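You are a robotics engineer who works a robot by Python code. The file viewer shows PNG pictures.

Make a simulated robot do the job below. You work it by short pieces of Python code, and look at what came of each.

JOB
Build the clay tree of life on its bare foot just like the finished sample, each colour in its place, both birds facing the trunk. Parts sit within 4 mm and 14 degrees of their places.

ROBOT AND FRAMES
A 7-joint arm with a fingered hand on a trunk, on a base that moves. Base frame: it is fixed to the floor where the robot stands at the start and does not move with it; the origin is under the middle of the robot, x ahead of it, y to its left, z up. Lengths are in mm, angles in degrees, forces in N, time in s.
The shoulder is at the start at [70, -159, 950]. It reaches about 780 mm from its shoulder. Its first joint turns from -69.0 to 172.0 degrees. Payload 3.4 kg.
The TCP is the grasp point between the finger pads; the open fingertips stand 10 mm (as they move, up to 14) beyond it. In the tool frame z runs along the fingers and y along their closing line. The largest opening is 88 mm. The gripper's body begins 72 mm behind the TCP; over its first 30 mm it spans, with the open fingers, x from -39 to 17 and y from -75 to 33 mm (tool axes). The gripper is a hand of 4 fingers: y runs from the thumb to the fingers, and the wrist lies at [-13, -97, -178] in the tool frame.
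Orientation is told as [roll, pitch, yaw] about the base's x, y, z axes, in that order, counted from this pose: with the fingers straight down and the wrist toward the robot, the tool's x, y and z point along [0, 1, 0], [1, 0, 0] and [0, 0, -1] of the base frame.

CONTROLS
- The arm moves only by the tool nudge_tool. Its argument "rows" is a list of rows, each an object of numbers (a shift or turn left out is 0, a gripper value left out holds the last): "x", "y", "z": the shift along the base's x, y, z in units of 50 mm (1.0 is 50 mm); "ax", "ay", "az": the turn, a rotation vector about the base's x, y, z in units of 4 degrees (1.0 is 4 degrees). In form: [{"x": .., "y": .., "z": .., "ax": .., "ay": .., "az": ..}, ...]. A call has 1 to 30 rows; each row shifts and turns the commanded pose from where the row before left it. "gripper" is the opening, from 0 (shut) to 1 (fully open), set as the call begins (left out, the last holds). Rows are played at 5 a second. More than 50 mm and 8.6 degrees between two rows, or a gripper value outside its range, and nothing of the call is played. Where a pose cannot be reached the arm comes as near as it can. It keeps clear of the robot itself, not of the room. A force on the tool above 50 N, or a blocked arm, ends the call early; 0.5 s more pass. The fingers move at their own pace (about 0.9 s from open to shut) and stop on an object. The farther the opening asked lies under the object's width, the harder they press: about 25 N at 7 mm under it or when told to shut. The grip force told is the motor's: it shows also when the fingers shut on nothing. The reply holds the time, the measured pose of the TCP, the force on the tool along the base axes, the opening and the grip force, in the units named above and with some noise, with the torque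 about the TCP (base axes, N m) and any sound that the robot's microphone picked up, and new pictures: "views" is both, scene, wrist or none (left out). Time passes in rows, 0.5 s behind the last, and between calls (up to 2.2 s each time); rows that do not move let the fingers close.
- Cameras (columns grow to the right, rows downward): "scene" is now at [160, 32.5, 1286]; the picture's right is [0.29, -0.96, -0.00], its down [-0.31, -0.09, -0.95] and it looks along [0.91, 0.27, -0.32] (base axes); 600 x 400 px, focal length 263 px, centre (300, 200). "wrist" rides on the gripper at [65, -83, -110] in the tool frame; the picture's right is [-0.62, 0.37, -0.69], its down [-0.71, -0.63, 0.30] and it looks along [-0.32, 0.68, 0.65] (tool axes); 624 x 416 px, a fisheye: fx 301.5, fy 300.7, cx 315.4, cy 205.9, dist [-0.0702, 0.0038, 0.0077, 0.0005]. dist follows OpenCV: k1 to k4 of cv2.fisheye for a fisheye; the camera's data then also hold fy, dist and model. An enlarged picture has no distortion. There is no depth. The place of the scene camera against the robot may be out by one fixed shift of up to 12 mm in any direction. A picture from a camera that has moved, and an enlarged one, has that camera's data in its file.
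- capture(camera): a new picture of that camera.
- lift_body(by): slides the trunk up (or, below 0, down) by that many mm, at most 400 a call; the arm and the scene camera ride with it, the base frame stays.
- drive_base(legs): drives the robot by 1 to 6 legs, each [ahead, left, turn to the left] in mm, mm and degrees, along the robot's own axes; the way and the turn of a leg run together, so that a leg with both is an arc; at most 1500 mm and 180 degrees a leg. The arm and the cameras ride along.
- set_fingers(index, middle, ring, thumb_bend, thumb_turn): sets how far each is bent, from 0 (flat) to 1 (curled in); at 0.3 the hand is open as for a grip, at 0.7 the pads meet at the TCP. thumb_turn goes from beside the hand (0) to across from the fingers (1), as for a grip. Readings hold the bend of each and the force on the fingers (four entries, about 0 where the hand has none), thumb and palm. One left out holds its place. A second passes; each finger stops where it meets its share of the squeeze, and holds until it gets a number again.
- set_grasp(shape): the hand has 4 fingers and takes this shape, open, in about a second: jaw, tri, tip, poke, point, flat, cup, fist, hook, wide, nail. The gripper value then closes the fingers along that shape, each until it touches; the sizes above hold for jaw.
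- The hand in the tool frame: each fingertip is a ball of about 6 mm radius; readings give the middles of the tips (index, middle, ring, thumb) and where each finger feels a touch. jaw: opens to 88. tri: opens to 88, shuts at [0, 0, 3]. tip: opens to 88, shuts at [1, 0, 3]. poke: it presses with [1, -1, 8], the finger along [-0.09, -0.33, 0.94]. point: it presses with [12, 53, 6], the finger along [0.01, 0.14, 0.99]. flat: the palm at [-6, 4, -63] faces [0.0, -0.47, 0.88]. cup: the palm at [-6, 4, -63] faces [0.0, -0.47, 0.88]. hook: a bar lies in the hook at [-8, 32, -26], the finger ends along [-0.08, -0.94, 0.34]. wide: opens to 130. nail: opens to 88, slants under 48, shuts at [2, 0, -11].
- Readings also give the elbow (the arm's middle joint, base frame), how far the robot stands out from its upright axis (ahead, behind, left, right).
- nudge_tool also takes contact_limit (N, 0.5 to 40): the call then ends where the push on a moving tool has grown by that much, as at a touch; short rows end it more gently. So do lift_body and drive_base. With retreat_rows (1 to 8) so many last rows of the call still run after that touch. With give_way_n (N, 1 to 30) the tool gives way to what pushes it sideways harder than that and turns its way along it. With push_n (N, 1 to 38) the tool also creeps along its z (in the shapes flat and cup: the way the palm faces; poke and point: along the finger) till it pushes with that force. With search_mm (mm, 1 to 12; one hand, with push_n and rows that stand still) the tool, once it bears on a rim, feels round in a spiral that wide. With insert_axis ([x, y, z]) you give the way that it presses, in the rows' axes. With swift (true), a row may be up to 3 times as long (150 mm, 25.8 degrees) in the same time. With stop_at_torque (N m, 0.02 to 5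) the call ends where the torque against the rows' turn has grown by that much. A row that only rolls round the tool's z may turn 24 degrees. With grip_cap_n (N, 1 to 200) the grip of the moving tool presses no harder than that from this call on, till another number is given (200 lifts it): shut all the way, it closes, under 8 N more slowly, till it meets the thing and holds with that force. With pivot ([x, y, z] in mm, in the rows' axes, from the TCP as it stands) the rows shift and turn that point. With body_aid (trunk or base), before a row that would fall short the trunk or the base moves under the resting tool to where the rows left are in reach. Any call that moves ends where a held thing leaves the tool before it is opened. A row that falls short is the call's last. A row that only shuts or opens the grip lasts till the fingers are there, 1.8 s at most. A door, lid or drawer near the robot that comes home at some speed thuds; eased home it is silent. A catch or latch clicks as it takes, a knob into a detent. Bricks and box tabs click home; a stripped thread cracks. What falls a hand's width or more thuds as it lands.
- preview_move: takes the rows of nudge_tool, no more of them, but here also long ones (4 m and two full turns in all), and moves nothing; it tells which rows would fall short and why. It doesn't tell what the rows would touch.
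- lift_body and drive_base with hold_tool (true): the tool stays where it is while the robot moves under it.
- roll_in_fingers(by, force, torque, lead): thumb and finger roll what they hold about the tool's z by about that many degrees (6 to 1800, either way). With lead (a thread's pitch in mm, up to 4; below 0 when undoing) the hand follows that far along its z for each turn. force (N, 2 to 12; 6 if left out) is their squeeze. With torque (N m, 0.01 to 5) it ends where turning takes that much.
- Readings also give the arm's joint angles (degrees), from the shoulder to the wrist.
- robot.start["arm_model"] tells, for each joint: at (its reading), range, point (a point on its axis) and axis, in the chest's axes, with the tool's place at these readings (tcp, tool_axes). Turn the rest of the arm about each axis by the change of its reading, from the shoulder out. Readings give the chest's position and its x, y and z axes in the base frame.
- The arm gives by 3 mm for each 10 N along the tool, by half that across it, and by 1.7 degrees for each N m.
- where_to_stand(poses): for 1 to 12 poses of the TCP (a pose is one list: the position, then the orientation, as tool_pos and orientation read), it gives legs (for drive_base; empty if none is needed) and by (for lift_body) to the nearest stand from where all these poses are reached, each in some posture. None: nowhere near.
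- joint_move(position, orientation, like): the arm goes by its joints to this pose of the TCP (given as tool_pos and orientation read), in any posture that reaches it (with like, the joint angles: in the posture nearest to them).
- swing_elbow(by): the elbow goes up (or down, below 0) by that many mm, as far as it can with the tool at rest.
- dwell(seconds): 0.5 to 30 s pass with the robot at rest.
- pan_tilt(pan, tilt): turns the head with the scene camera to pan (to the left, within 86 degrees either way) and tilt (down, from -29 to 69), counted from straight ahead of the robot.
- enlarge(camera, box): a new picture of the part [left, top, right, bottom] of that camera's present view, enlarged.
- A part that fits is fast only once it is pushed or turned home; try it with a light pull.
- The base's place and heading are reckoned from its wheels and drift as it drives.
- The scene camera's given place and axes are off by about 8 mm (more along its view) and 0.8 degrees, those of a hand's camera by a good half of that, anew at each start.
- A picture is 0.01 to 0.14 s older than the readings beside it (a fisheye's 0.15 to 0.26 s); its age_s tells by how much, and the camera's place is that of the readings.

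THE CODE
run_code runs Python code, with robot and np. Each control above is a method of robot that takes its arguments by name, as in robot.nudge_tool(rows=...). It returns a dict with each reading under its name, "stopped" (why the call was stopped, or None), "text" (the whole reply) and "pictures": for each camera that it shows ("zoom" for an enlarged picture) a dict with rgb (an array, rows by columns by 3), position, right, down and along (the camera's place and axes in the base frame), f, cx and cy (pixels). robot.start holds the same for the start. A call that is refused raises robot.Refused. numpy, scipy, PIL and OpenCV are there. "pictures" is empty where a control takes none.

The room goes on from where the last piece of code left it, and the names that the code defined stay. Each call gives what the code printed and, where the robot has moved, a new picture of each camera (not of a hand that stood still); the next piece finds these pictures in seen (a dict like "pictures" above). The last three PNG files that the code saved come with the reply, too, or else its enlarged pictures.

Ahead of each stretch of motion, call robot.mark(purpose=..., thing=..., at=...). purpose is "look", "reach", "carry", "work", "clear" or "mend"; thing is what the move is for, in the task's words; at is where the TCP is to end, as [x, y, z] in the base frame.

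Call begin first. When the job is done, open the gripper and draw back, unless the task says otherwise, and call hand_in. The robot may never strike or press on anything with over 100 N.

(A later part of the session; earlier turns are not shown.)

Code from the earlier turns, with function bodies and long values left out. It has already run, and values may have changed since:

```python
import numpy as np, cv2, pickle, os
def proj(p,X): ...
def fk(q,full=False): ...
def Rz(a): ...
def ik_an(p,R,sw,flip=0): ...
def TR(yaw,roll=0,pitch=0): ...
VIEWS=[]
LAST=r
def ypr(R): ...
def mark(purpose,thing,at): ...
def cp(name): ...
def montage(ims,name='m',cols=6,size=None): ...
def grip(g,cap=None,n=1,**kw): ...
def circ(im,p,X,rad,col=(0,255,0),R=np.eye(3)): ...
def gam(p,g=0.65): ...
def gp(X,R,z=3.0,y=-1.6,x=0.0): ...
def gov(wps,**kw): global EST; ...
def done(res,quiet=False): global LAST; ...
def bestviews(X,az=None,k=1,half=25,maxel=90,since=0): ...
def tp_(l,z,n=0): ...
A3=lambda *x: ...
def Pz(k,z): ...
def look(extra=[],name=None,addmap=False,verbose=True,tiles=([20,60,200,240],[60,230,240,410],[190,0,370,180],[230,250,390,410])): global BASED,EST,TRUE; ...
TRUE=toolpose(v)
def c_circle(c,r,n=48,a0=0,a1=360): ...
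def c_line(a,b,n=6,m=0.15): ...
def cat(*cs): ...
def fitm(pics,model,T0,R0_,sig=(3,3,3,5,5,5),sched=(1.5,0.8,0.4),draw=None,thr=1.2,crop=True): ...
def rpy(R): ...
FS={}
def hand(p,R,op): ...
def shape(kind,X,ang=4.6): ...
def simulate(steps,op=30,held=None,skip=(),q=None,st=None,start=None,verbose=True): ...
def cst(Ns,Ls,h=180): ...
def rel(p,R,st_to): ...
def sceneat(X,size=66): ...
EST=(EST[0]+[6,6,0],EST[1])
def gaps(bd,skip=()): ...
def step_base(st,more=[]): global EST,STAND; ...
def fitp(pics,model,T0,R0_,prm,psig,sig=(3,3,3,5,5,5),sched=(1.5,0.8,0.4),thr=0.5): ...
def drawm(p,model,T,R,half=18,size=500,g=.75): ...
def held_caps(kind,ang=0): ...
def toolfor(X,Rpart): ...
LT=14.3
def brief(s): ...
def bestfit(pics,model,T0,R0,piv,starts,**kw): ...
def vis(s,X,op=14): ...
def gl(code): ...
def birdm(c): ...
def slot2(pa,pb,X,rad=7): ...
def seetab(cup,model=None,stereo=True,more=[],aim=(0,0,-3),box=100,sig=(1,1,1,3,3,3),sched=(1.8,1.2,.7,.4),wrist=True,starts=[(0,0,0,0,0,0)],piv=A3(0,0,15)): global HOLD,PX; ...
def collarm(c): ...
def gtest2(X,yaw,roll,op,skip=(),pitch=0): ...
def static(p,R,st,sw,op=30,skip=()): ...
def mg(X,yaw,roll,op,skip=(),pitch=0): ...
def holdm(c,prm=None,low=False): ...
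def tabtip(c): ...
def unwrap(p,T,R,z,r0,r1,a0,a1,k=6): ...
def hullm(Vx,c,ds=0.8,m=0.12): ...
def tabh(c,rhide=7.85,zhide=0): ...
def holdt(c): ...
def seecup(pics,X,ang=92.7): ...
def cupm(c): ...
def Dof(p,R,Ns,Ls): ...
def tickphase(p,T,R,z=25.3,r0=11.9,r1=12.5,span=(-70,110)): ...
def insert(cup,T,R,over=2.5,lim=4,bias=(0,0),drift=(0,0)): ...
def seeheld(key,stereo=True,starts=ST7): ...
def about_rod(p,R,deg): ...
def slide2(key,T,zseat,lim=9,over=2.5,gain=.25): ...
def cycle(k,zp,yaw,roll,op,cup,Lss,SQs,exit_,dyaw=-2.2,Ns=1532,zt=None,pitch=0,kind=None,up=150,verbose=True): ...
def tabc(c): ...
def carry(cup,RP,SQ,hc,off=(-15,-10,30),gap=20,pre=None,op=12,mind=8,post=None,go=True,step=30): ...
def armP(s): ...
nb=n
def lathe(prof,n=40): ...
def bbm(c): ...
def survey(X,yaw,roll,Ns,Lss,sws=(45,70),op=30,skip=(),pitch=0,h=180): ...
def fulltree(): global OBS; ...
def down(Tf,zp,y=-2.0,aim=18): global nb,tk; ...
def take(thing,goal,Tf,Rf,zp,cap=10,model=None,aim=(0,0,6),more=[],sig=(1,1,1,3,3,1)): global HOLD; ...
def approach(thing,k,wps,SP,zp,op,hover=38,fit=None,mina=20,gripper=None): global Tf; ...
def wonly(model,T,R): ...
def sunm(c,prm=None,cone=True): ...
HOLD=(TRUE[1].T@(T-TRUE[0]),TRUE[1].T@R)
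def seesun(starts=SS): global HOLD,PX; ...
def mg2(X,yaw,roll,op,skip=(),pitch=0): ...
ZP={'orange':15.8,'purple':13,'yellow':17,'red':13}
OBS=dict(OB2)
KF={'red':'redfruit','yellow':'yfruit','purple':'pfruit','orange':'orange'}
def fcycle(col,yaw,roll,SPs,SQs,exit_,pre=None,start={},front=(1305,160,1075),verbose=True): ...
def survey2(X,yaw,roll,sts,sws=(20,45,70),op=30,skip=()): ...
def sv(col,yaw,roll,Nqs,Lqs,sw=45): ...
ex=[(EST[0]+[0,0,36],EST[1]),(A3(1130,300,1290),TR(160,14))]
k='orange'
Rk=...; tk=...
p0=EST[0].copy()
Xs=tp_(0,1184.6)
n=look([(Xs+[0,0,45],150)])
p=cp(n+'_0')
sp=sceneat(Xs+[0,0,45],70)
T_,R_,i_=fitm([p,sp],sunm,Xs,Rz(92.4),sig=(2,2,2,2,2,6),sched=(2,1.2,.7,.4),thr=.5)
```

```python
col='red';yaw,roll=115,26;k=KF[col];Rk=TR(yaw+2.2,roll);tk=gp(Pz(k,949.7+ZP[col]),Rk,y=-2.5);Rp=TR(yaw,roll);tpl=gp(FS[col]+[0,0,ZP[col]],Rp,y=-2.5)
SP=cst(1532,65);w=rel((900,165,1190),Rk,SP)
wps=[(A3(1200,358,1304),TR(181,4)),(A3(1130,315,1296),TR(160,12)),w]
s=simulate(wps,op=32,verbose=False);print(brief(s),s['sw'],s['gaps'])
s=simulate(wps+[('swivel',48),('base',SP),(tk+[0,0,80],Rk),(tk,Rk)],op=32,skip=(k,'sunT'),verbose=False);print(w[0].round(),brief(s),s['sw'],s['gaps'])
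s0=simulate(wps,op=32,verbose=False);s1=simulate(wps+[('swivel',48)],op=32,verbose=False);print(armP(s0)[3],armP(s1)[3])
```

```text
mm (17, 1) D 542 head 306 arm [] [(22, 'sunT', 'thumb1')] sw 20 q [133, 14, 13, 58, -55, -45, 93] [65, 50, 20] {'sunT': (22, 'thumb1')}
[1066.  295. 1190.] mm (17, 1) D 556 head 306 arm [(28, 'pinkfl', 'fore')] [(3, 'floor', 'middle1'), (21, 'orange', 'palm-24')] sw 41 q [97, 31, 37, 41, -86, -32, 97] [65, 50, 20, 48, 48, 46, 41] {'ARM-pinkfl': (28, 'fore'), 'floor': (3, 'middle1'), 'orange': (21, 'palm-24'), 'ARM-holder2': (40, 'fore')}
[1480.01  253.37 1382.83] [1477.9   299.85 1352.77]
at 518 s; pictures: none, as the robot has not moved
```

```python
mark('reach','red fruit',tk)
gov(wps,step=30,rstep=7,blend=25)
s0=simulate([],verbose=False) if False else None
q=np.array(LAST['joint angles']);P=fk(q,True)[2]
pc=fk(q)[:2];q2=min(ik_an(*pc,48)[0],key=lambda o:np.abs(o[3]-q).sum())[3];dz=fk(q2,True)[2][3][2]-P[3][2];print('dz',dz)
r=done(robot.swing_elbow(by=float(round(dz))));print(r['text'][:300])
s=simulate([('base',SP),(tk+[0,0,80],Rk),(tk,Rk)],op=32,skip=(k,),verbose=False);print(brief(s),s['sw'])
```

```text
t521.0 W [1065.2  293.5 1190.3] [116.4  26.1   0. ] F [-0.3 -0.3  0.1] op 31.6 gf 0.1 q [134, 15, 14, 59, -57, -45, 94] sw 22 cz 1211.3  
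dz -29.5688879211925
t522.3 W [1064.8  292.5 1190.5] [116.4  26.1   0. ] F [-0.6  0.2 -1.5] op 31.6 gf 0.0 q [129, 26, 36, 60, -81, -56, 100] sw 45 cz 1211.5  
time_s: 522.3
tool_pos: [986.9, 673.8, 1190.5]
orientation: [26.1, 0.0, 129.3]
wrist_force: [-0.6, 0.1, -1.5]
torque: [-0.01, -0.02, -0.02]
opening: 31.6
grip_force: 0.0
shape: tri
bend: [0.56, 0.55, 0.95, 0.55, 1.0]
finger forces: [0.1, 0.1, 0.1, 0.0, 0.0, 0.1]
fingertips: [[6.8, 21.3, 2.8], [-7.0,
mm (41, 1) D 556 head 338 arm [(30, 'pinkfl', 'fore')] [(3, 'floor', 'middle1'), (21, 'orange', 'palm-24')] sw 39 q [98, 30, 35, 41, -84, -31, 97] [45, 44, 39]
at 522 s; pictures: scene, wrist
```

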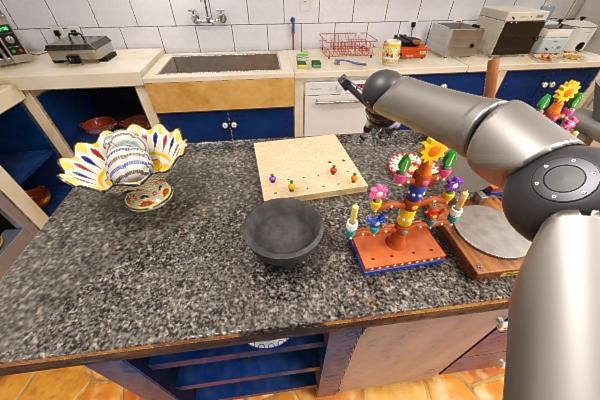

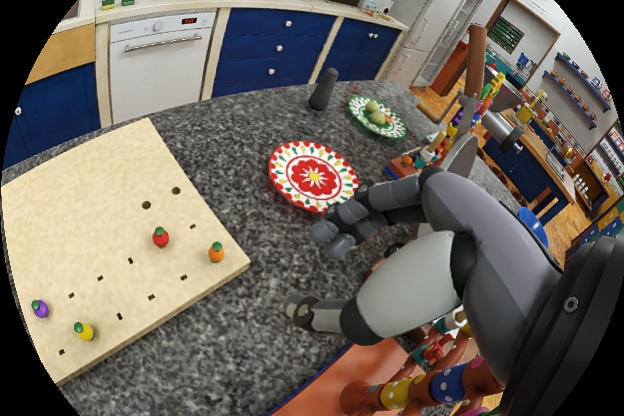

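```python
step_base(SP)
s=simulate([(tk+[0,0,80],Rk),(tk,Rk)],op=32,skip=(k,),verbose=False);print(brief(s))
assert min([x[0] for k_,x in s['gaps'].items() if k_.startswith('ARM')]+[99])>=22 and s['D']<566
gov([(tk+[0,0,90],Rk),(tk+[0,0,40],Rk)],step=24,blend=12,hold=2)
Tf=Pz(k,949.7);n=look([(Tf+[0,0,18],110)]);print(TRUE[0]-tk)
sp=sceneat(Tf+[0,0,18],44);p=cp(n+'_0')
ims=[]
for q in (p,sp):
    im=gam(q,.7);circ(im,q,Tf+[0,0,2.85],7.85);circ(im,q,Tf+[0,0,9.8],11.7,(0,255,255));circ(im,q,Tf+[0,0,15.8],11.7,(0,255,255));ims.append(im)
montage(ims,'hov',size=700)
```

```text
t524.3 W [ 901.5  161.9 1189.5] [117.   26.1   0. ] F [-0.  -0.2  0.4] op 31.6 gf 0.0 q [129, 26, 36, 59, -81, -56, 100] sw 45 cz 1212.6  
base [1600.5  -92.5 -179.6] wanted [1601.9  -93.6  180. ] [726.0, 253.0, 254.0, 339.0]
rebased [0.1 3.3] base [1602.1  -88.6 -179.6]
v255 n 3326 tool [ 902.67  164.91 1193.32] [116.99  26.14   0.17] true-read [0.  0.  3.8]
mm (42, 1) D 554 head 341 arm [(30, 'pinkfl', 'fore')] [(3, 'floor', 'middle1'), (21, 'orange', 'palm-24')] sw 38 q [98, 30, 34, 43, -85, -31, 100]
t527.0 W [ 888.3  274.9 1002.9] [117.   26.2   0. ] F [-0.1  0.1  0.1] op 31.6 gf 0.0 q [105, 32, 31, 47, -83, -33, 98] sw 39 cz 1211.1  
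rebased [-0.   3.3] base [1600.1  -91.5 -179.6]
v256 n 2071 tool [ 886.45  272.11 1007.73] [117.05  26.11   0.17] true-read [0.  0.  4.8]
[ 0.63 -1.1  42.33]
at 527 s; pictures: scene, wrist, hov_180.png
```

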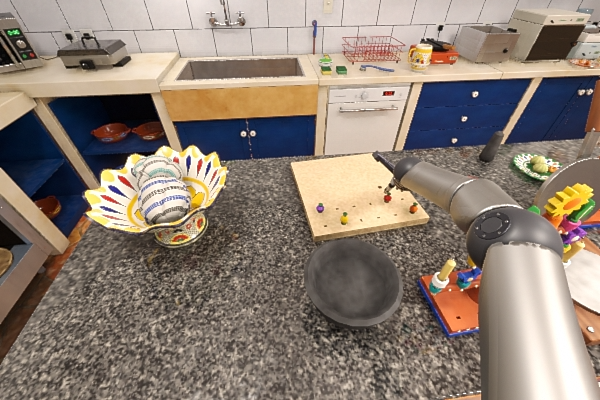

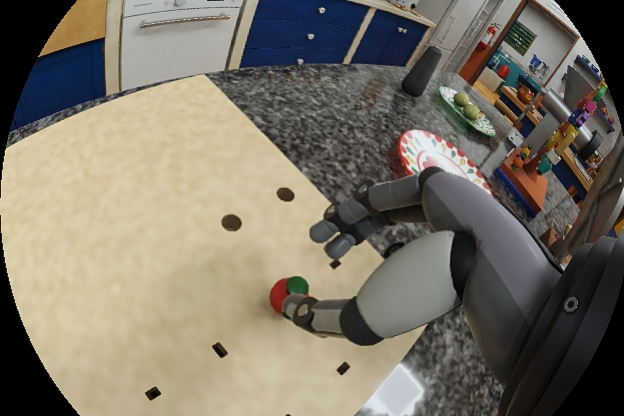

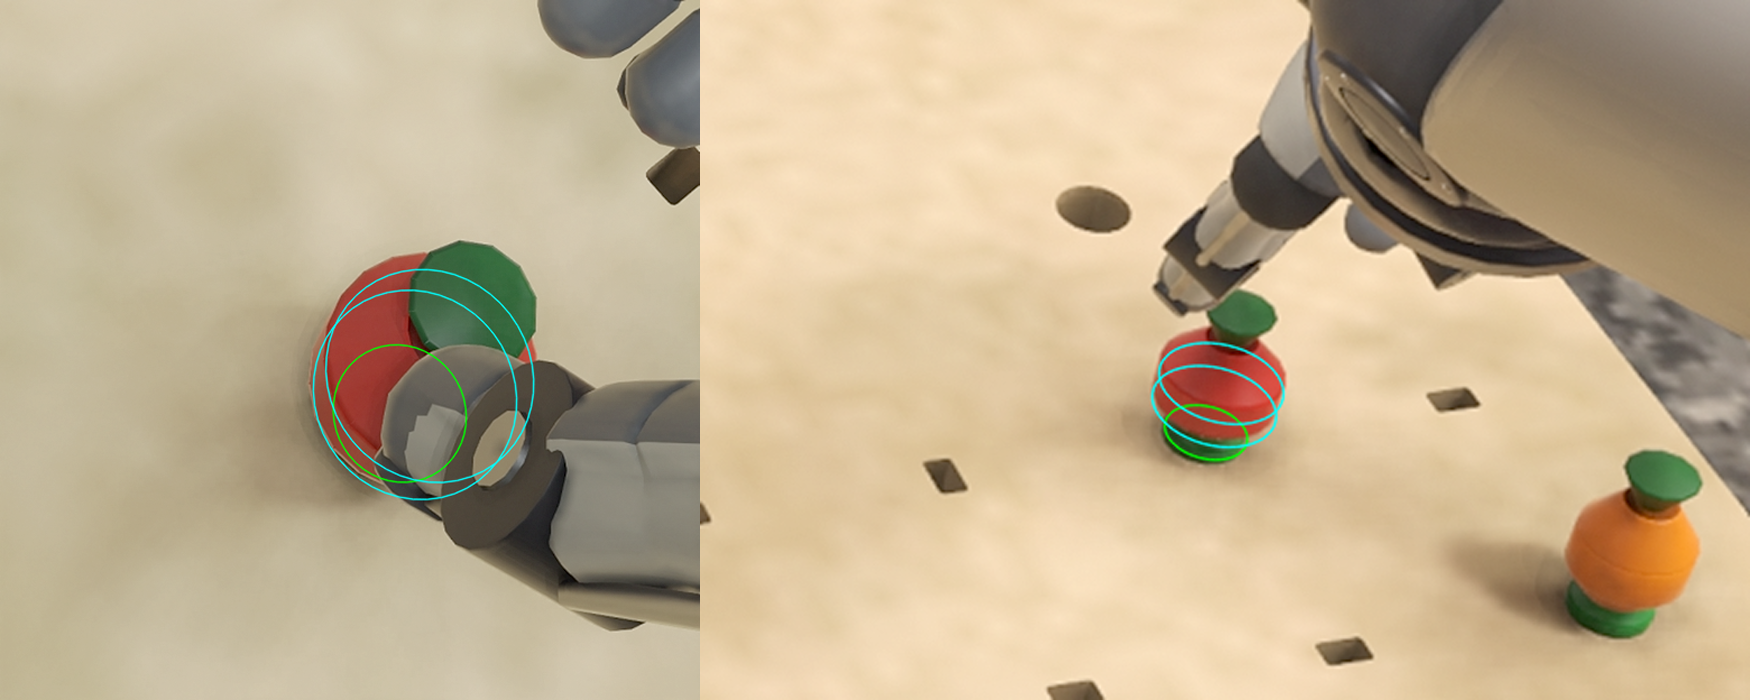

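```python
def fruitm_(c,prm,tab=False,collar=True):
    rb,z1,z2,z3,rc,zc=prm;az=np.degrees(np.arctan2(c[1],c[0]));el=np.degrees(np.arctan2(c[2]-15,np.hypot(c[0],c[1])))
    o=[]
    def cone(r1,za,r2,zb,n=6):
        # outline lines of a cone frustum
        sl=(r2-r1)/(zb-za);rho=np.hypot(c[0],c[1]);x=(r1+sl*(c[2]-za))/rho
        if abs(x)>=.98: return None
        return np.degrees(np.arccos(x))
    prof=[(5.0,2.85),(rb,z1),(rb,z2),(4.8,z3)];ph=[]
    for (r1,za),(r2,zb) in zip(prof[:-1],prof[1:]):
        sl=(r2-r1)/(zb-za);rho=np.hypot(c[0],c[1]);x=np.clip((r1+sl*(c[2]-za))/rho,-1,1);ph.append(np.degrees(np.arccos(x)))
    # keep the number of points fixed: always 5 per line, 8 per arc
    for sg in (1,-1):
        for i,((r1,za),(r2,zb)) in enumerate(zip(prof[:-1],prof[1:])):
            if i==0 and el>38: continue
            if i==2 and el>42: continue
            a=np.radians(az+sg*ph[i]);u=np.array([np.cos(a),np.sin(a),0]);f=np.linspace(.45,.9,4) if i==0 else np.linspace(.1,.9 if i==1 else .6,5)
            A=r1*u+[0,0,za];B=r2*u+[0,0,zb];o.append((A+f[:,None]*(B-A),np.tile((B-A)/np.linalg.norm(B-A),(len(f),1))))
        o.append(c_circle([0,0,z1],rb,10,az+sg*(ph[0]+2),az+sg*ph[1]))
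        o.append(c_circle([0,0,z2],rb,10,az+sg*(ph[1]+2),az+sg*min(ph[2],140)))
    o.append(c_circle([0,0,zc],rc,30))
    if collar and el<50: o.append(c_circle([0,0,0],7.85,20,az-80,az+86))
    if tab: o.append(tabh(c))
    return cat(*o)
FP={'red':[11.6,9.8,15.8,22.8,6.6,30.]}
bv=bestviews(Tf+[0,0,15],k=6,maxel=45,since=len(VIEWS)-200);print(bv)
pics=[p,sp]+[cp(a) for a,e in bv[:4]]
T_,R_,prm,i_=fitp(pics,fruitm_,Tf+[-.6,.5,0],Rz(94.6),FP['red'],[.5,1,1,1,.5,1.5],sig=(2,2,.2,1,1,.01),sched=(1.5,1,.6,.4))
print(T_.round(2),rpy(R_),prm.round(2),i_)
montage([drawm(q,lambda c:fruitm_(c,prm),T_,R_) for q in pics],'ff',cols=3,size=520)
```

```text
[('v214_0', 35), ('v228_4', 23), ('v213_4', 22), ('v226_4', 31), ('v148_4', 21), ('v229_4', 35)]
[884.74 270.54 950.2 ] [ 0.41 -0.54 94.6 ] [11.7  10.57 18.14 21.56  6.6  28.87] {'n': 422, 'inl': 0.81}
at 527 s; pictures: ff_181.png
```

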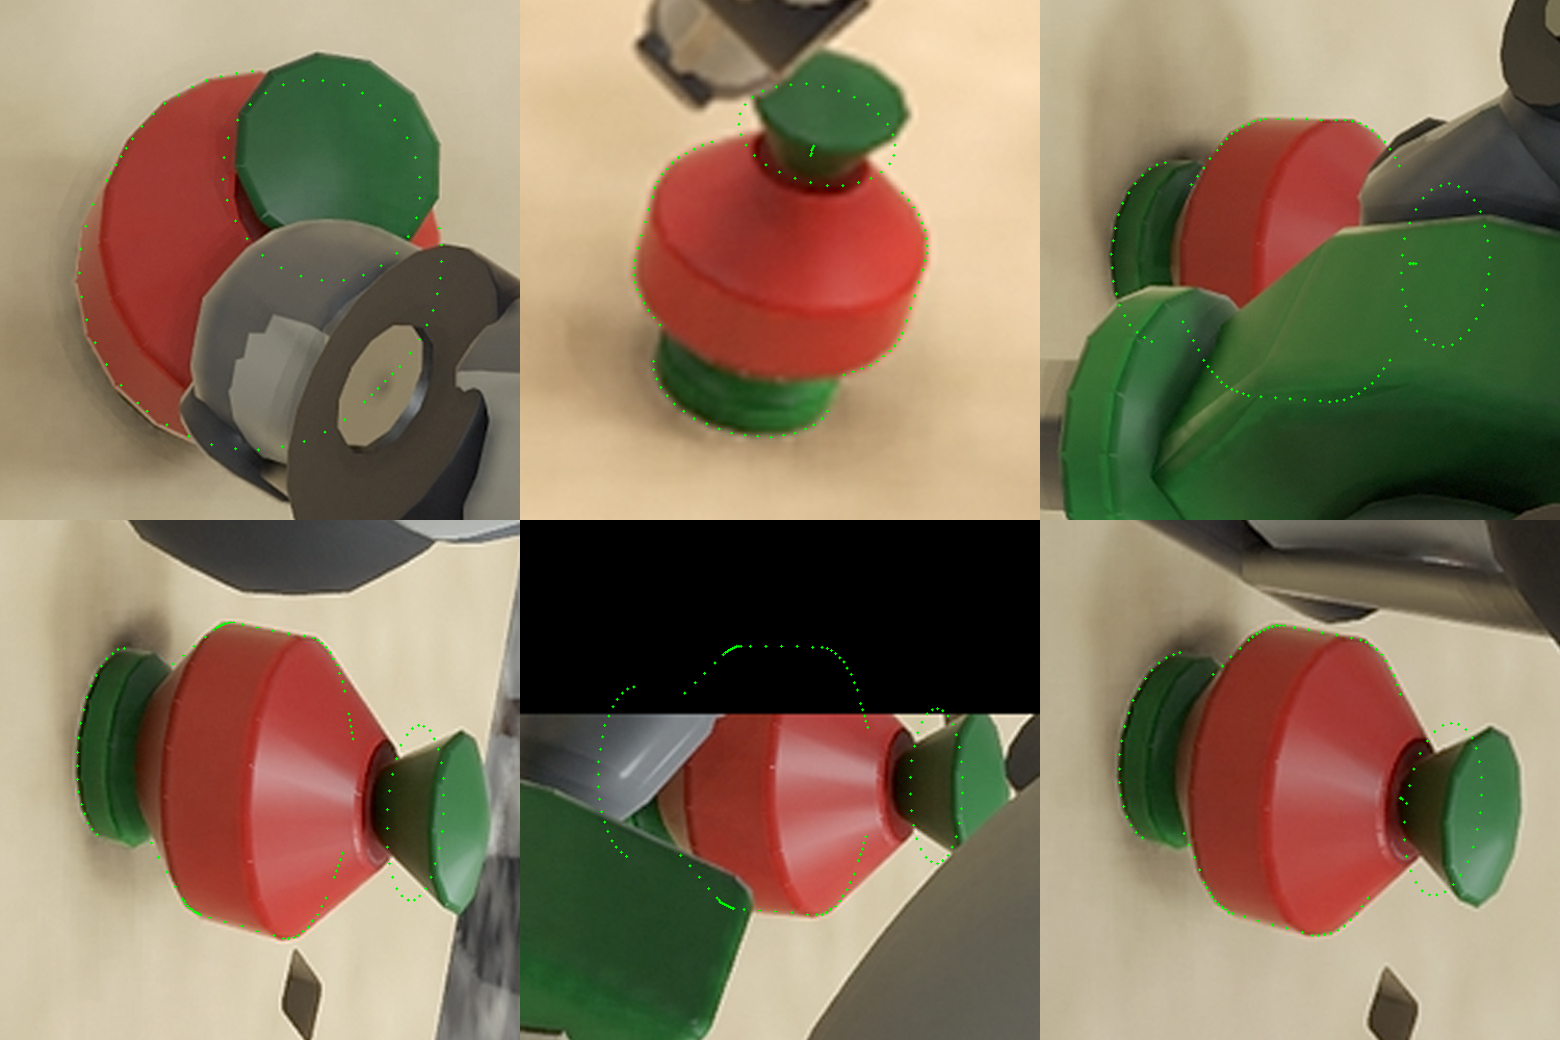

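```python
pics=[p,sp]+[cp(a) for a in ('v228_4','v226_4','v148_4','v229_4')]
T_,R_,prm,i_=fitp(pics,fruitm_,A3(884.8,270.6,949.7),Rz(94.6),[11.7,11,18.5,26,6.6,33],[.5,1,1,1,.5,1.5],sig=(2,2,.1,1,1,.01),sched=(1.5,1,.6,.4))
print(T_.round(2),rpy(R_),prm.round(2),i_)
montage([drawm(q,lambda c:fruitm_(c,prm),T_,R_) for q in pics],'ff',cols=3,size=520)
```

```text
[884.9  270.37 950.25] [-0.11 -0.04 94.6 ] [11.71 10.57 18.02 25.8   6.68 32.65] {'n': 604, 'inl': 0.92}
at 527 s; pictures: ff_182.png
```

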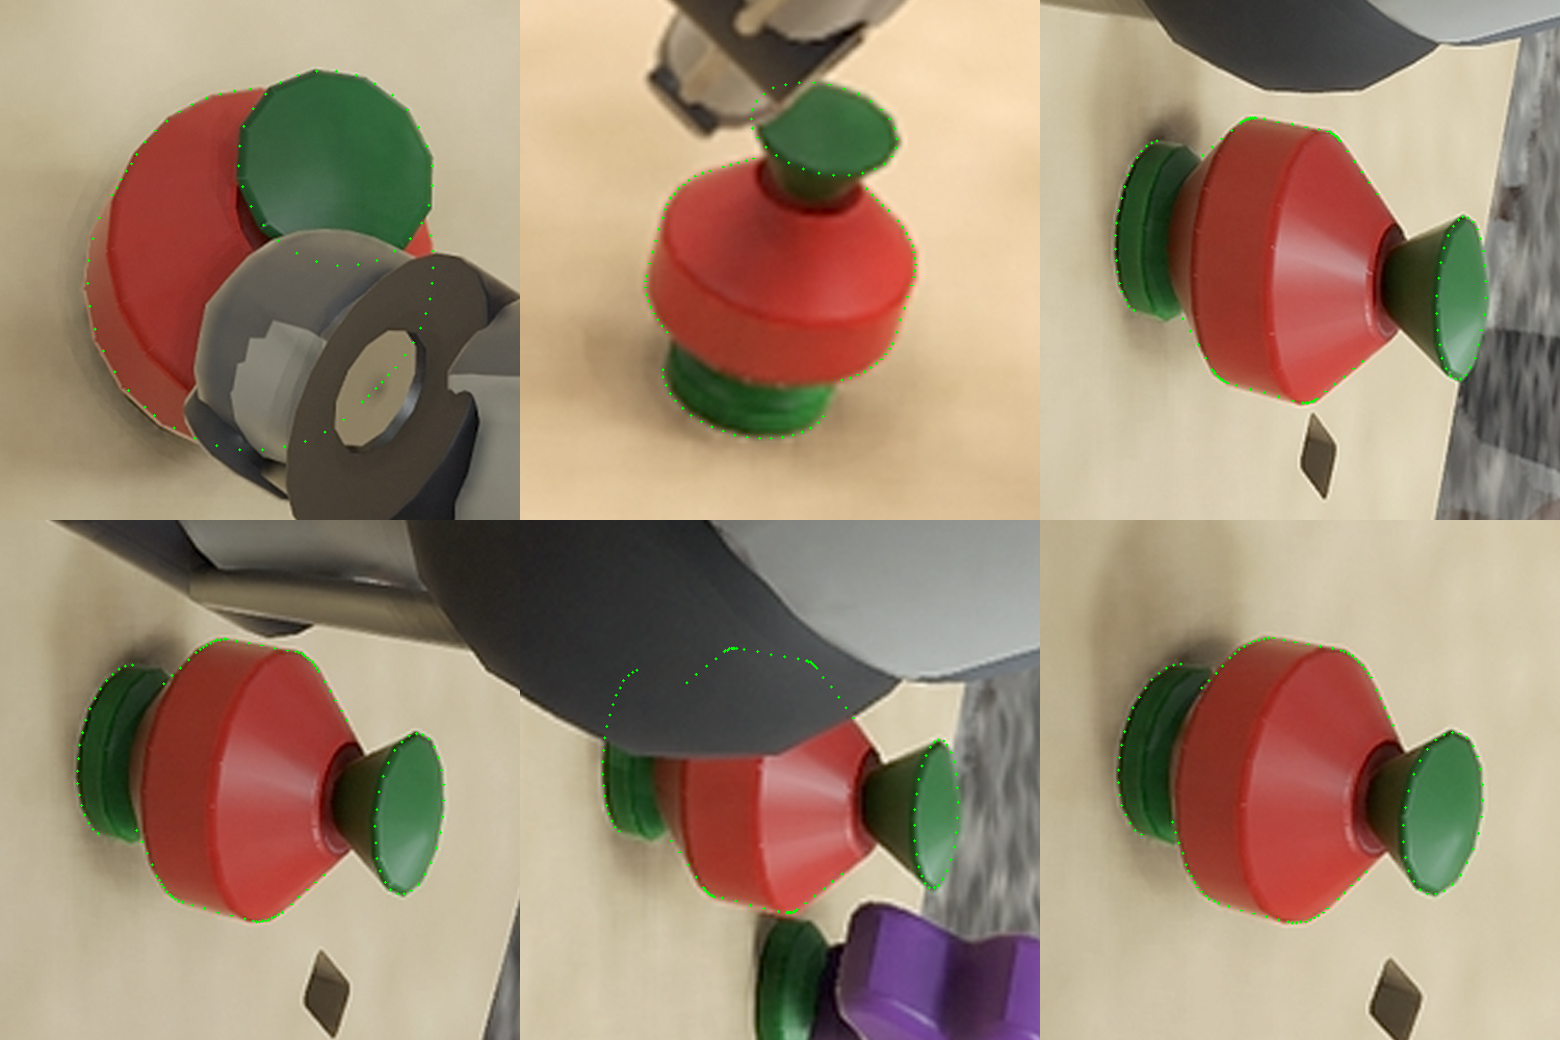

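```python
FP['red']=prm.copy();ZP['red']=14.3
def capm(prm,ph=0,n=12,r=None):
    rc=(prm[4]/ (0.5+0.5*np.cos(np.pi/n))) if r is None else r;a=np.radians(ph)+np.arange(n+1)*2*np.pi/n;Vx=np.c_[rc*np.cos(a),rc*np.sin(a),0*a+prm[5]]
    return cat(*[c_line(Vx[i],Vx[i+1],4,.12) for i in range(n)])
def capyaw(p,T,R,prm,n=12):
    """phase of the cap's polygon (deg, part frame) from the radius of its rim against the angle"""
    a=np.radians(np.arange(0,360,1.));rs=np.linspace(prm[4]-1,prm[4]+1,61)
    P=np.stack([rs[None]*np.cos(a)[:,None],rs[None]*np.sin(a)[:,None],np.full((360,61),prm[5])],2).reshape(-1,3);uv=proj(p,P@R.T+T)-.5
    im=cv2.remap(cv2.GaussianBlur(p['rgb'].astype(np.float32),(0,0),.8),uv[:,0].reshape(360,61).astype(np.float32),uv[:,1].reshape(360,61).astype(np.float32),cv2.INTER_CUBIC)
    g=np.linalg.norm(np.gradient(im,axis=1),axis=2);k=g[:,3:-3].argmax(1)+3;w=np.clip(g.max(1),0,np.percentile(g.max(1),50));rr=rs[k];best=[]
    for ph in np.arange(-15,15,.25):
        m=1/np.cos((a-np.radians(ph))%(2*np.pi/n)-np.pi/n);A=np.c_[m,np.cos(a),np.sin(a),np.cos(2*a),np.sin(2*a)];ww=w.copy()
        for it in range(5): x=np.linalg.lstsq(A*ww[:,None],rr*ww,rcond=None)[0];e=rr-A@x;ww=w/np.sqrt(1+(e/.05)**2)
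        best.append(((w*np.log1p((e/.05)**2)).sum(),ph))
    best.sort();return best[0][1],round(best[0][0]/best[-1][0],2)
print(capyaw(p,T_,R_,prm),[capyaw(q,T_,R_,prm) for q in pics[2:]])
Tf=A3(884.9,270.4,950.1);im=down(Tf,ZP['red'],y=-2.0)
p=cp(nb+'_0');fm=lambda c:fruitm_(c,FP['red']);T_,R_,i_=fitm([p],fm,Tf,Rz(94.6),sig=(1,1,.2,1,1,.01),sched=(1,.6,.4),thr=.5);print((T_-Tf).round(2),rpy(R_),capyaw(p,T_,R_,FP['red']))
montage([im,drawm(p,fm,T_,R_)],'dn',size=700)
```

```text
(np.float64(0.5), np.float64(0.48)) [(np.float64(-0.25), np.float64(0.9)), (np.float64(2.75), np.float64(0.8)), (np.float64(-7.25), np.float64(0.9)), (np.float64(2.5), np.float64(0.79))]
t529.3 W [885.2 272.7 961.9] [117.6  25.9  -0.5] F [-0.4  0.  -0.3] op 31.6 gf 0.0 q [99, 30, 30, 43, -82, -29, 99] sw 36 cz 1211.1  
v258 n 1083 tool [885.55 272.   967.03] [117.48  25.84  -0.17] true-read [ 0.3 -0.7  5.1]
[ 0.39 -0.78 -0.07] None [0.1, 0.0, 0.0, 0.0, 0.0, 0.0] part in tool [ 0.04 -1.13  2.93]
[-0.02 -0.64  0.49] [ 0.14 -0.16 94.6 ] (np.float64(1.0), np.float64(0.73))
at 529 s; pictures: scene, wrist, dn_183.png
```

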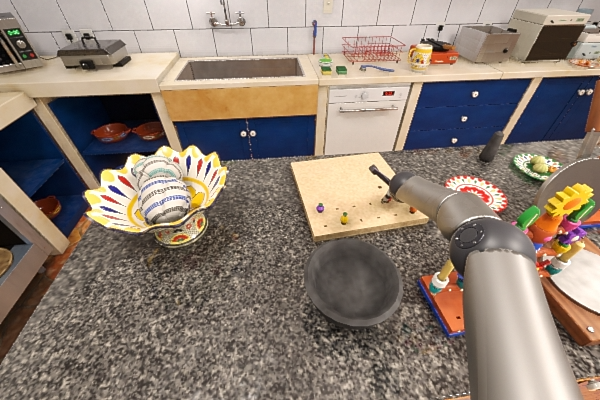

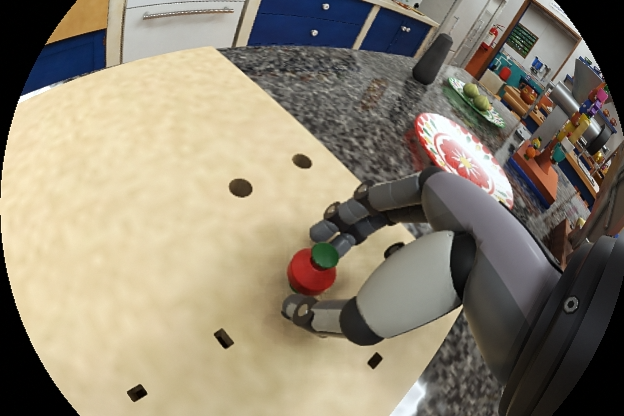

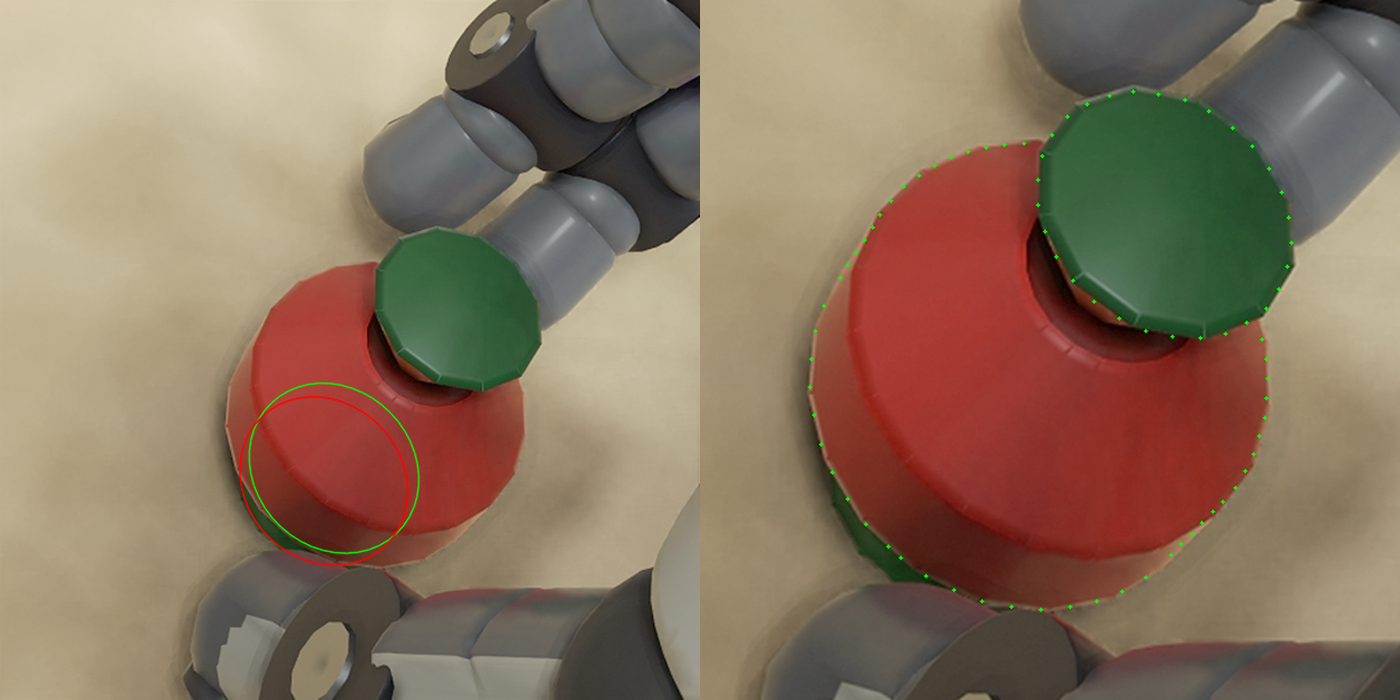

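```python
fmt=lambda c:fruitm_(c,FP[col],tab=True) if np.degrees(np.arctan2(c[2],np.hypot(c[0],c[1])))<58 else fruitm_(c,FP[col])
Tg=T_.copy()
T,R,ims=take('red fruit',tpl,Tg,Rz(94.6),ZP['red'],cap=10,model=fmt,aim=(0,0,16),sig=(1,1,1,3,3,.01))
print(capyaw(PX[0],T,R,FP['red']),HOLD[0])
montage(ims,'tk',size=700)
```

```text
t530.8 W [885.2 272.4 961.6] [117.5  25.9  -0.3] F [-0.1 -0.5  0.1] op 18.5 gf 9.4 q [99, 30, 30, 42, -82, -30, 99] sw 36 cz 1211.1  
   tips [[7.8, 13.9, 2.1], [-7.0, 13.2, 2.8], [-20.8, -6.2, -50.4], [0.6, -17.3, 3.1]] ff [4.7, 3.5, 0.0, 0.0, 9.0, 0.1] tq [-0.03, -0.01, 0.0]
t532.7 W [ 885.2  271.4 1020.7] [117.5  25.7  -0.4] F [ 0.2  0.  -0.1] op 16.3 gf 9.9 q [107, 32, 33, 48, -84, -36, 95] sw 41 cz 1210.0  
v259 collar-cup [-0.63  1.75 61.4 ] tip-cup [-0.6   2.58 47.12] rpy [-0.39 -3.31 94.65] moved [-0.76  2.1   1.55] 201 0.81
[5.4, 3.2, 0.0, 0.0, 8.9, 0.1]
(np.float64(0.25), np.float64(0.69)) [-5.29  0.49 13.98]
at 533 s; pictures: scene, wrist, tk_184.png
```

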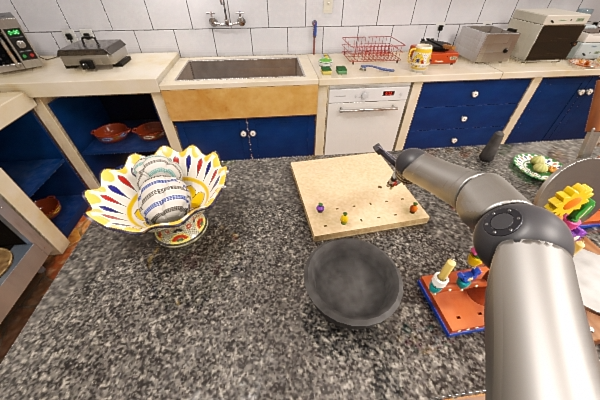

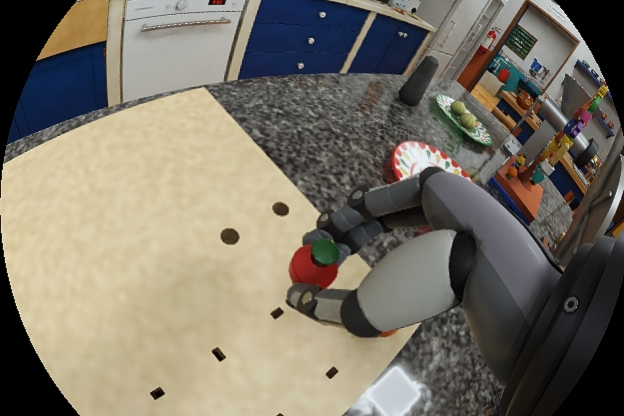

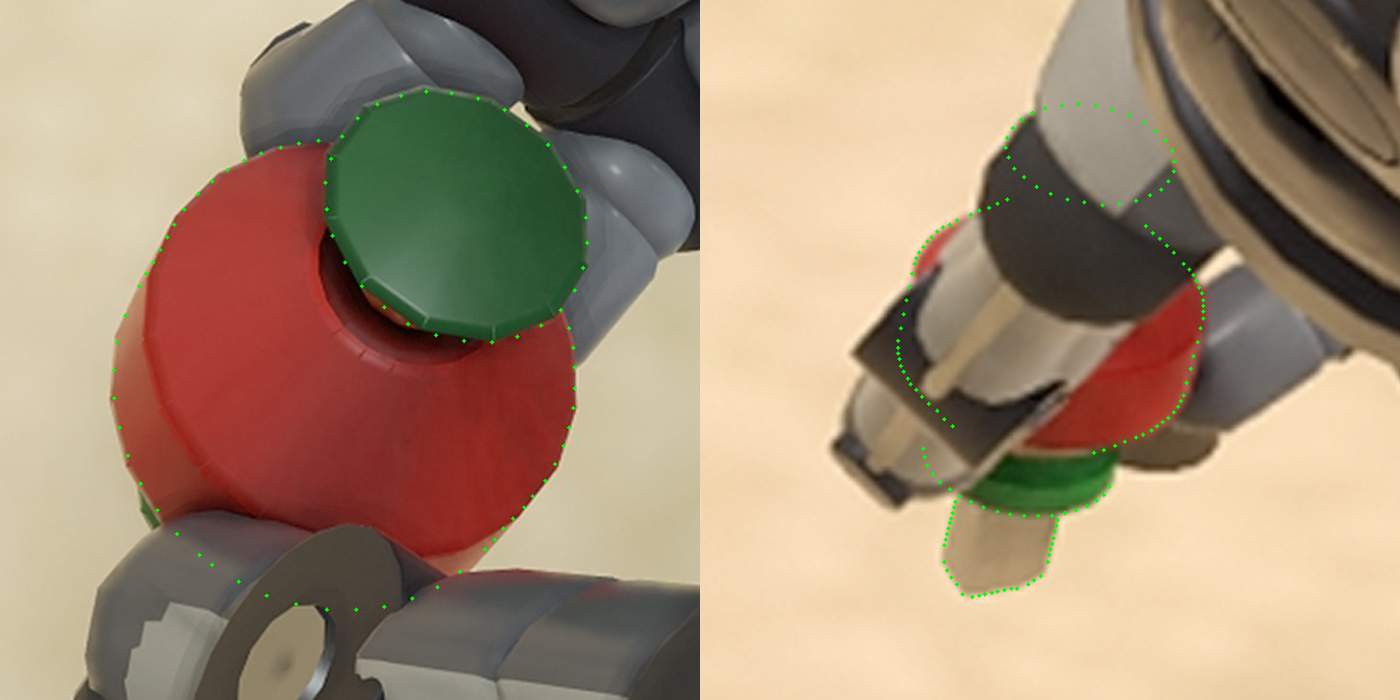

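```python
RPf=Rz(92.4);hc=held_caps('fruit')
def fplan(col,Nq,Lq,front=(1312,150,1080),gap=12,pre=None,post=((30,-25,62),(6,-4,22))):
    SQ=cst(Nq,Lq);t,Rt=toolfor(FS[col]+[0,0,LT+gap],RPf);w2=rel(front,Rt,SQ);p0=EST[0]
    pre=[(np.r_[p0[:2]*.8+w2[0][:2]*.2,1065],EST[1])] if pre is None else pre
    wp1=pre+[w2];wp2=[(t+np.array(o,float),Rt) for o in post]+[(t,Rt)]
    s=simulate(wp1+[('base',SQ)]+wp2,op=18,held=hc,verbose=False);s3=simulate([(t-[0,0,LT+gap],Rt)],op=30,q=s['q'],st=s['st'],start=s['start'],verbose=False)
    print(col,Nq,Lq,ypr(Rt).round(1),w2[0].round(),brief(s),s['sw'],vis(s,FS[col]+[0,0,gap+3],18),'\n    ',dict(sorted(s['gaps'].items(),key=lambda t:t[1][0])),'\n    final',brief(s3))
    return wp1,SQ,wp2
for Nq,Lq in ((1760,65),(1790,65),(1790,90)):
    fplan('red',Nq,Lq)
```

```text
red 1760 65 [115.3  27.5   2.7] [1080.  148. 1080.] mm (16, 1) D 533 head 342 arm [(41, 'holder2', 'cam')] [(16, 'teal', 'index1'), (18, 'redfruit', 'held2')] sw 44 q [135, 52, 12, 95, -120, -35, 134] [42, 47, 47, 50, 46, 44] [(3, 'thumb1'), (4, 'thumb2')] 
     {'teal': (16, 'index1'), 'redfruit': (18, 'held2'), 'bluebird': (25, 'index2'), 'ARM-holder2': (41, 'cam')} 
    final mm (33, 7) D 434 head 346 arm [(34, 'holder2', 'cam')] [(0, 'floor', 'middle1'), (17, 'teal', 'index3')] sw 43 q [129, 52, 14, 93, -125, -34, 139]
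red 1790 65 [115.3  27.5   2.7] [1050.  148. 1080.] mm (22, 1) D 534 head 341 arm [(41, 'holder2', 'cam')] [(16, 'teal', 'index1'), (18, 'redfruit', 'held2')] sw 41 q [128, 47, 16, 86, -112, -32, 129] [42, 44, 44, 47, 43, 41] [(3, 'thumb1'), (5, 'thumb2')] 
     {'teal': (16, 'index1'), 'redfruit': (18, 'held2'), 'bluebird': (25, 'index2'), 'ARM-holder2': (41, 'cam')} 
    final mm (38, 7) D 461 head 346 arm [(34, 'holder2', 'cam')] [(0, 'floor', 'middle1'), (17, 'teal', 'index3')] sw 40 q [124, 47, 17, 85, -117, -30, 134]
red 1790 90 [115.3  27.5   2.7] [1051.  123. 1080.] mm (24, 1) D 534 head 337 arm [(41, 'holder2', 'cam')] [(16, 'teal', 'index1'), (18, 'redfruit', 'held2')] sw 40 q [129, 45, 16, 89, -115, -34, 135] [41, 42, 42, 45, 42, 40] [(4, 'thumb1'), (5, 'thumb2')] 
     {'teal': (16, 'index1'), 'redfruit': (18, 'held2'), 'bluebird': (25, 'index2'), 'ARM-holder2': (41, 'cam')} 
    final mm (33, 7) D 452 head 346 arm [(34, 'holder2', 'cam')] [(0, 'floor', 'middle1'), (17, 'teal', 'index3')] sw 39 q [124, 45, 17, 88, -119, -33, 139]
at 533 s; pictures: none, as the robot has not moved
```

```python
OBS.pop('redfruit',None)
wp1,SQ,wp2=fplan('red',1780,68)
mark('carry','red fruit',wp2[-1][0]-[0,0,LT+12])
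gov(wp1,step=30,blend=25);step_base(SQ)
t,Rt=wp2[-1];s=simulate(wp2,op=18,held=hc,verbose=False);print(brief(s));assert min([x[0] for x in s['gaps'].values()])>=10
gov(wp2,step=20,blend=15,hold=2)
cup=FS[col].copy();T,R,ims=seetab(cup,fmt,aim=(0,0,16),box=104,sig=(1,1,1,2,2,.01),piv=A3(0,0,14),more=[(FS['yellow'],100),(FS['purple'],100)])
print(capyaw(PX[0],T,R,FP['red']),HOLD[0])
im=gam(PX[1],.7)
for c in FS: circ(im,PX[1],FS[c],4)
montage(ims+[im],'hv',size=620)
```

```text
red 1780 68 [115.3  27.5   2.7] [1060.  145. 1080.] mm (21, 1) D 534 head 341 arm [(41, 'holder2', 'cam')] [(16, 'teal', 'index1'), (25, 'bluebird', 'index2')] sw 42 q [130, 48, 15, 89, -115, -33, 132] [42, 45, 45, 47, 44, 42] [(3, 'thumb1'), (5, 'thumb2')] 
     {'teal': (16, 'index1'), 'bluebird': (25, 'index2'), 'ARM-holder2': (41, 'cam')} 
    final mm (35, 7) D 451 head 346 arm [(34, 'holder2', 'cam')] [(0, 'floor', 'middle1'), (17, 'teal', 'index3')] sw 41 q [125, 48, 16, 88, -120, -32, 137]
t535.1 W [1060.2  146.  1075.1] [115.8  27.5   2.4] F [-0.1  0.9 -0.7] op 17.5 gf 9.9 q [149, 41, 19, 116, -111, -53, 145] sw 45 cz 1210.9  
t536.8 W [1317.5  150.3 1077. ] [115.8  27.7   2.4] F [ 0.5 -0.5  0.7] op 17.2 gf 10.3 q [149, 41, 19, 116, -111, -53, 144] sw 45 cz 1210.6  
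base [1859.3  -90.6 -179.9] wanted [1849.9  -90.6  180. ] [560.0, 239.0, 255.0, 415.0]
rebased [0.  8.4] base [1851.2  -88.6 -179.8]
v261 n 4483 tool [1309.27  151.81 1081.95] [115.67  27.66   2.51] true-read [ 0.  -0.   4.9]
mm (21, 1) D 447 head 343 arm [(41, 'holder2', 'cam')] [(16, 'teal', 'index1'), (25, 'bluebird', 'index2')] sw 42 q [130, 48, 15, 89, -115, -33, 132]
t539.6 W [1247.3  288.5  988.2] [115.3  27.4   2.5] F [-0.4 -0.2 -0.5] op 17.1 gf 9.7 q [130, 47, 13, 89, -115, -32, 133] sw 41 cz 1209.3  
rebased [0. 8.] base [1859.1  -90.  -179.8]
v262 collar-cup [ 2.88 -0.38 24.74] tip-cup [ 3.31 -0.39 10.45] rpy [-1.73  0.11 92.28] moved [0.54 0.03 0.18] 164 0.8
(np.float64(0.75), np.float64(0.62)) [-5.65  0.28 13.6 ]
at 540 s; pictures: scene, wrist
```

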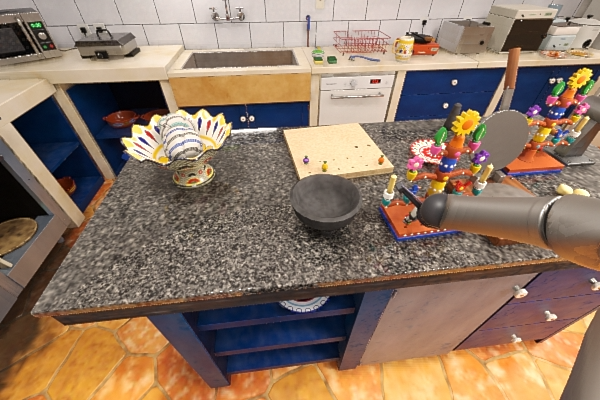

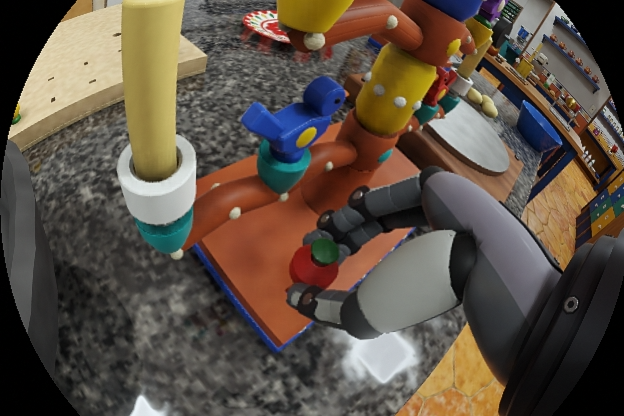

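```python
def slotdraw(im,p,X,ang=92.4,hx=4.1,hy=2.5,col_=(0,255,255)):
    Q=np.array([[hx,hy,0],[-hx,hy,0],[-hx,-hy,0],[hx,-hy,0]])@Rz(ang).T+X;uv=proj(p,Q)-.5
    cv2.polylines(im,[np.round(uv*16).astype(np.int32)],True,col_,1,cv2.LINE_AA,4)
def zoomat(im,p,X,half=22,size=700):
    uv=proj(p,np.array([X,X+p['right']*half]));c=uv[0];h=np.linalg.norm(uv[1]-uv[0]);k=size/(2*h)
    return cv2.warpAffine(im,np.array([[k,0,size/2-k*(c[0]-.5)],[0,k,size/2-k*(c[1]-.5)]]),(size,size),flags=cv2.INTER_CUBIC)
def zs(p,X,model,T,R,slots=(),half=26,size=600,g=.7):
    uv=proj(p,np.array([X,X+p['right']*half]));c=uv[0];h=np.linalg.norm(uv[1]-uv[0]);k=size/(2*h)
    o=cv2.warpAffine(gam(p,g),np.array([[k,0,size/2-k*(c[0]-.5)],[0,k,size/2-k*(c[1]-.5)]]),(size,size),flags=cv2.INTER_CUBIC)
    if model is not None:
        P,_=model(R.T@(p['position']-T))
        for u,w in (proj(p,P@R.T+T)-c)*k+size/2: cv2.circle(o,(int(round(u)),int(round(w))),1,(0,255,0),-1)
    for S in slots:
        Q=np.array([[4.1,2.5,0],[-4.1,2.5,0],[-4.1,-2.5,0],[4.1,-2.5,0]])@Rz(92.4).T+S
        for u,w in (proj(p,Q)-c)*k+size/2: cv2.circle(o,(int(round(u)),int(round(w))),2,(0,255,255),-1)
    return o
montage([zs(PX[0],T+[0,0,10],fmt,T,R,[cup],half=30),zs(PX[1],T+[0,0,-5],fmt,T,R,[cup],half=34),zs(PX[1],FS['yellow'],None,T,R,[FS['yellow']],half=20)],'hv',size=600)
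```

```text
at 540 s; pictures: hv_186.png
```

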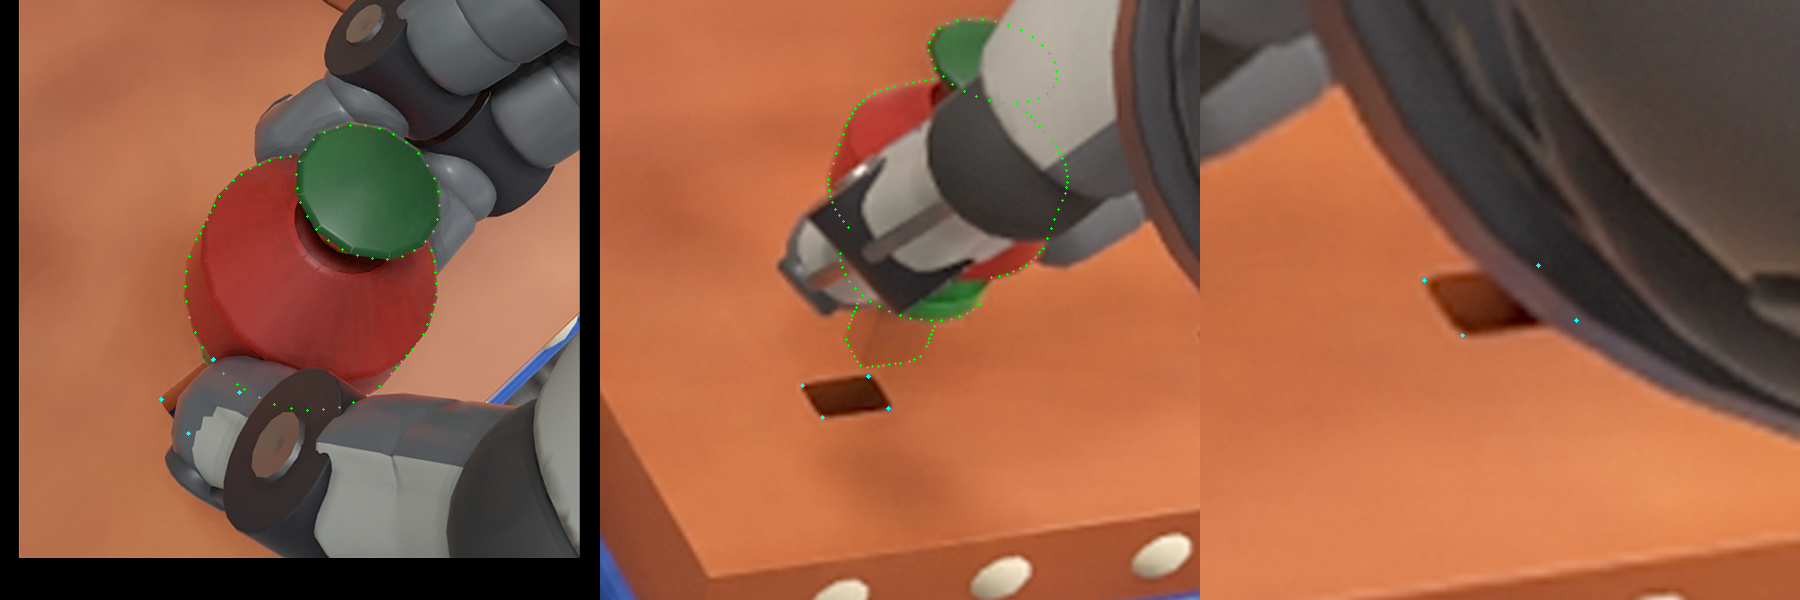

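```python
t,Rt=toolfor(cup+[0,0,LT+3],RPf);gov([(t,Rt)],step=5,blend=0,hold=2)
T,R,ims=seetab(cup,fmt,aim=(0,0,16),box=104,sig=(1,1,1,2,2,.01),piv=A3(0,0,14));print(HOLD[0],capyaw(PX[0],T,R,FP[col]))
montage([zs(PX[0],T+[0,0,10],fmt,T,R,[cup],half=30),zs(PX[1],T+[0,0,-3],fmt,T,R,[cup],half=28)],'hv',size=700)
```

```text
t540.7 W [1253.2  286.2  980.2] [115.4  28.7   1.9] F [-0.2  0.1 -0.1] op 17.1 gf 10.0 q [128, 48, 14, 89, -120, -32, 137] sw 41 cz 1209.3  
v264 collar-cup [ 0.08 -0.51 17.68] tip-cup [ 0.19 -0.49  3.38] rpy [-0.42 -0.09 92.33] moved [ 0.04 -0.17  0.26] 161 0.78
[-5.5   0.1  13.39] (np.float64(0.75), np.float64(0.65))
at 541 s; pictures: scene, wrist, hv_187.png
```

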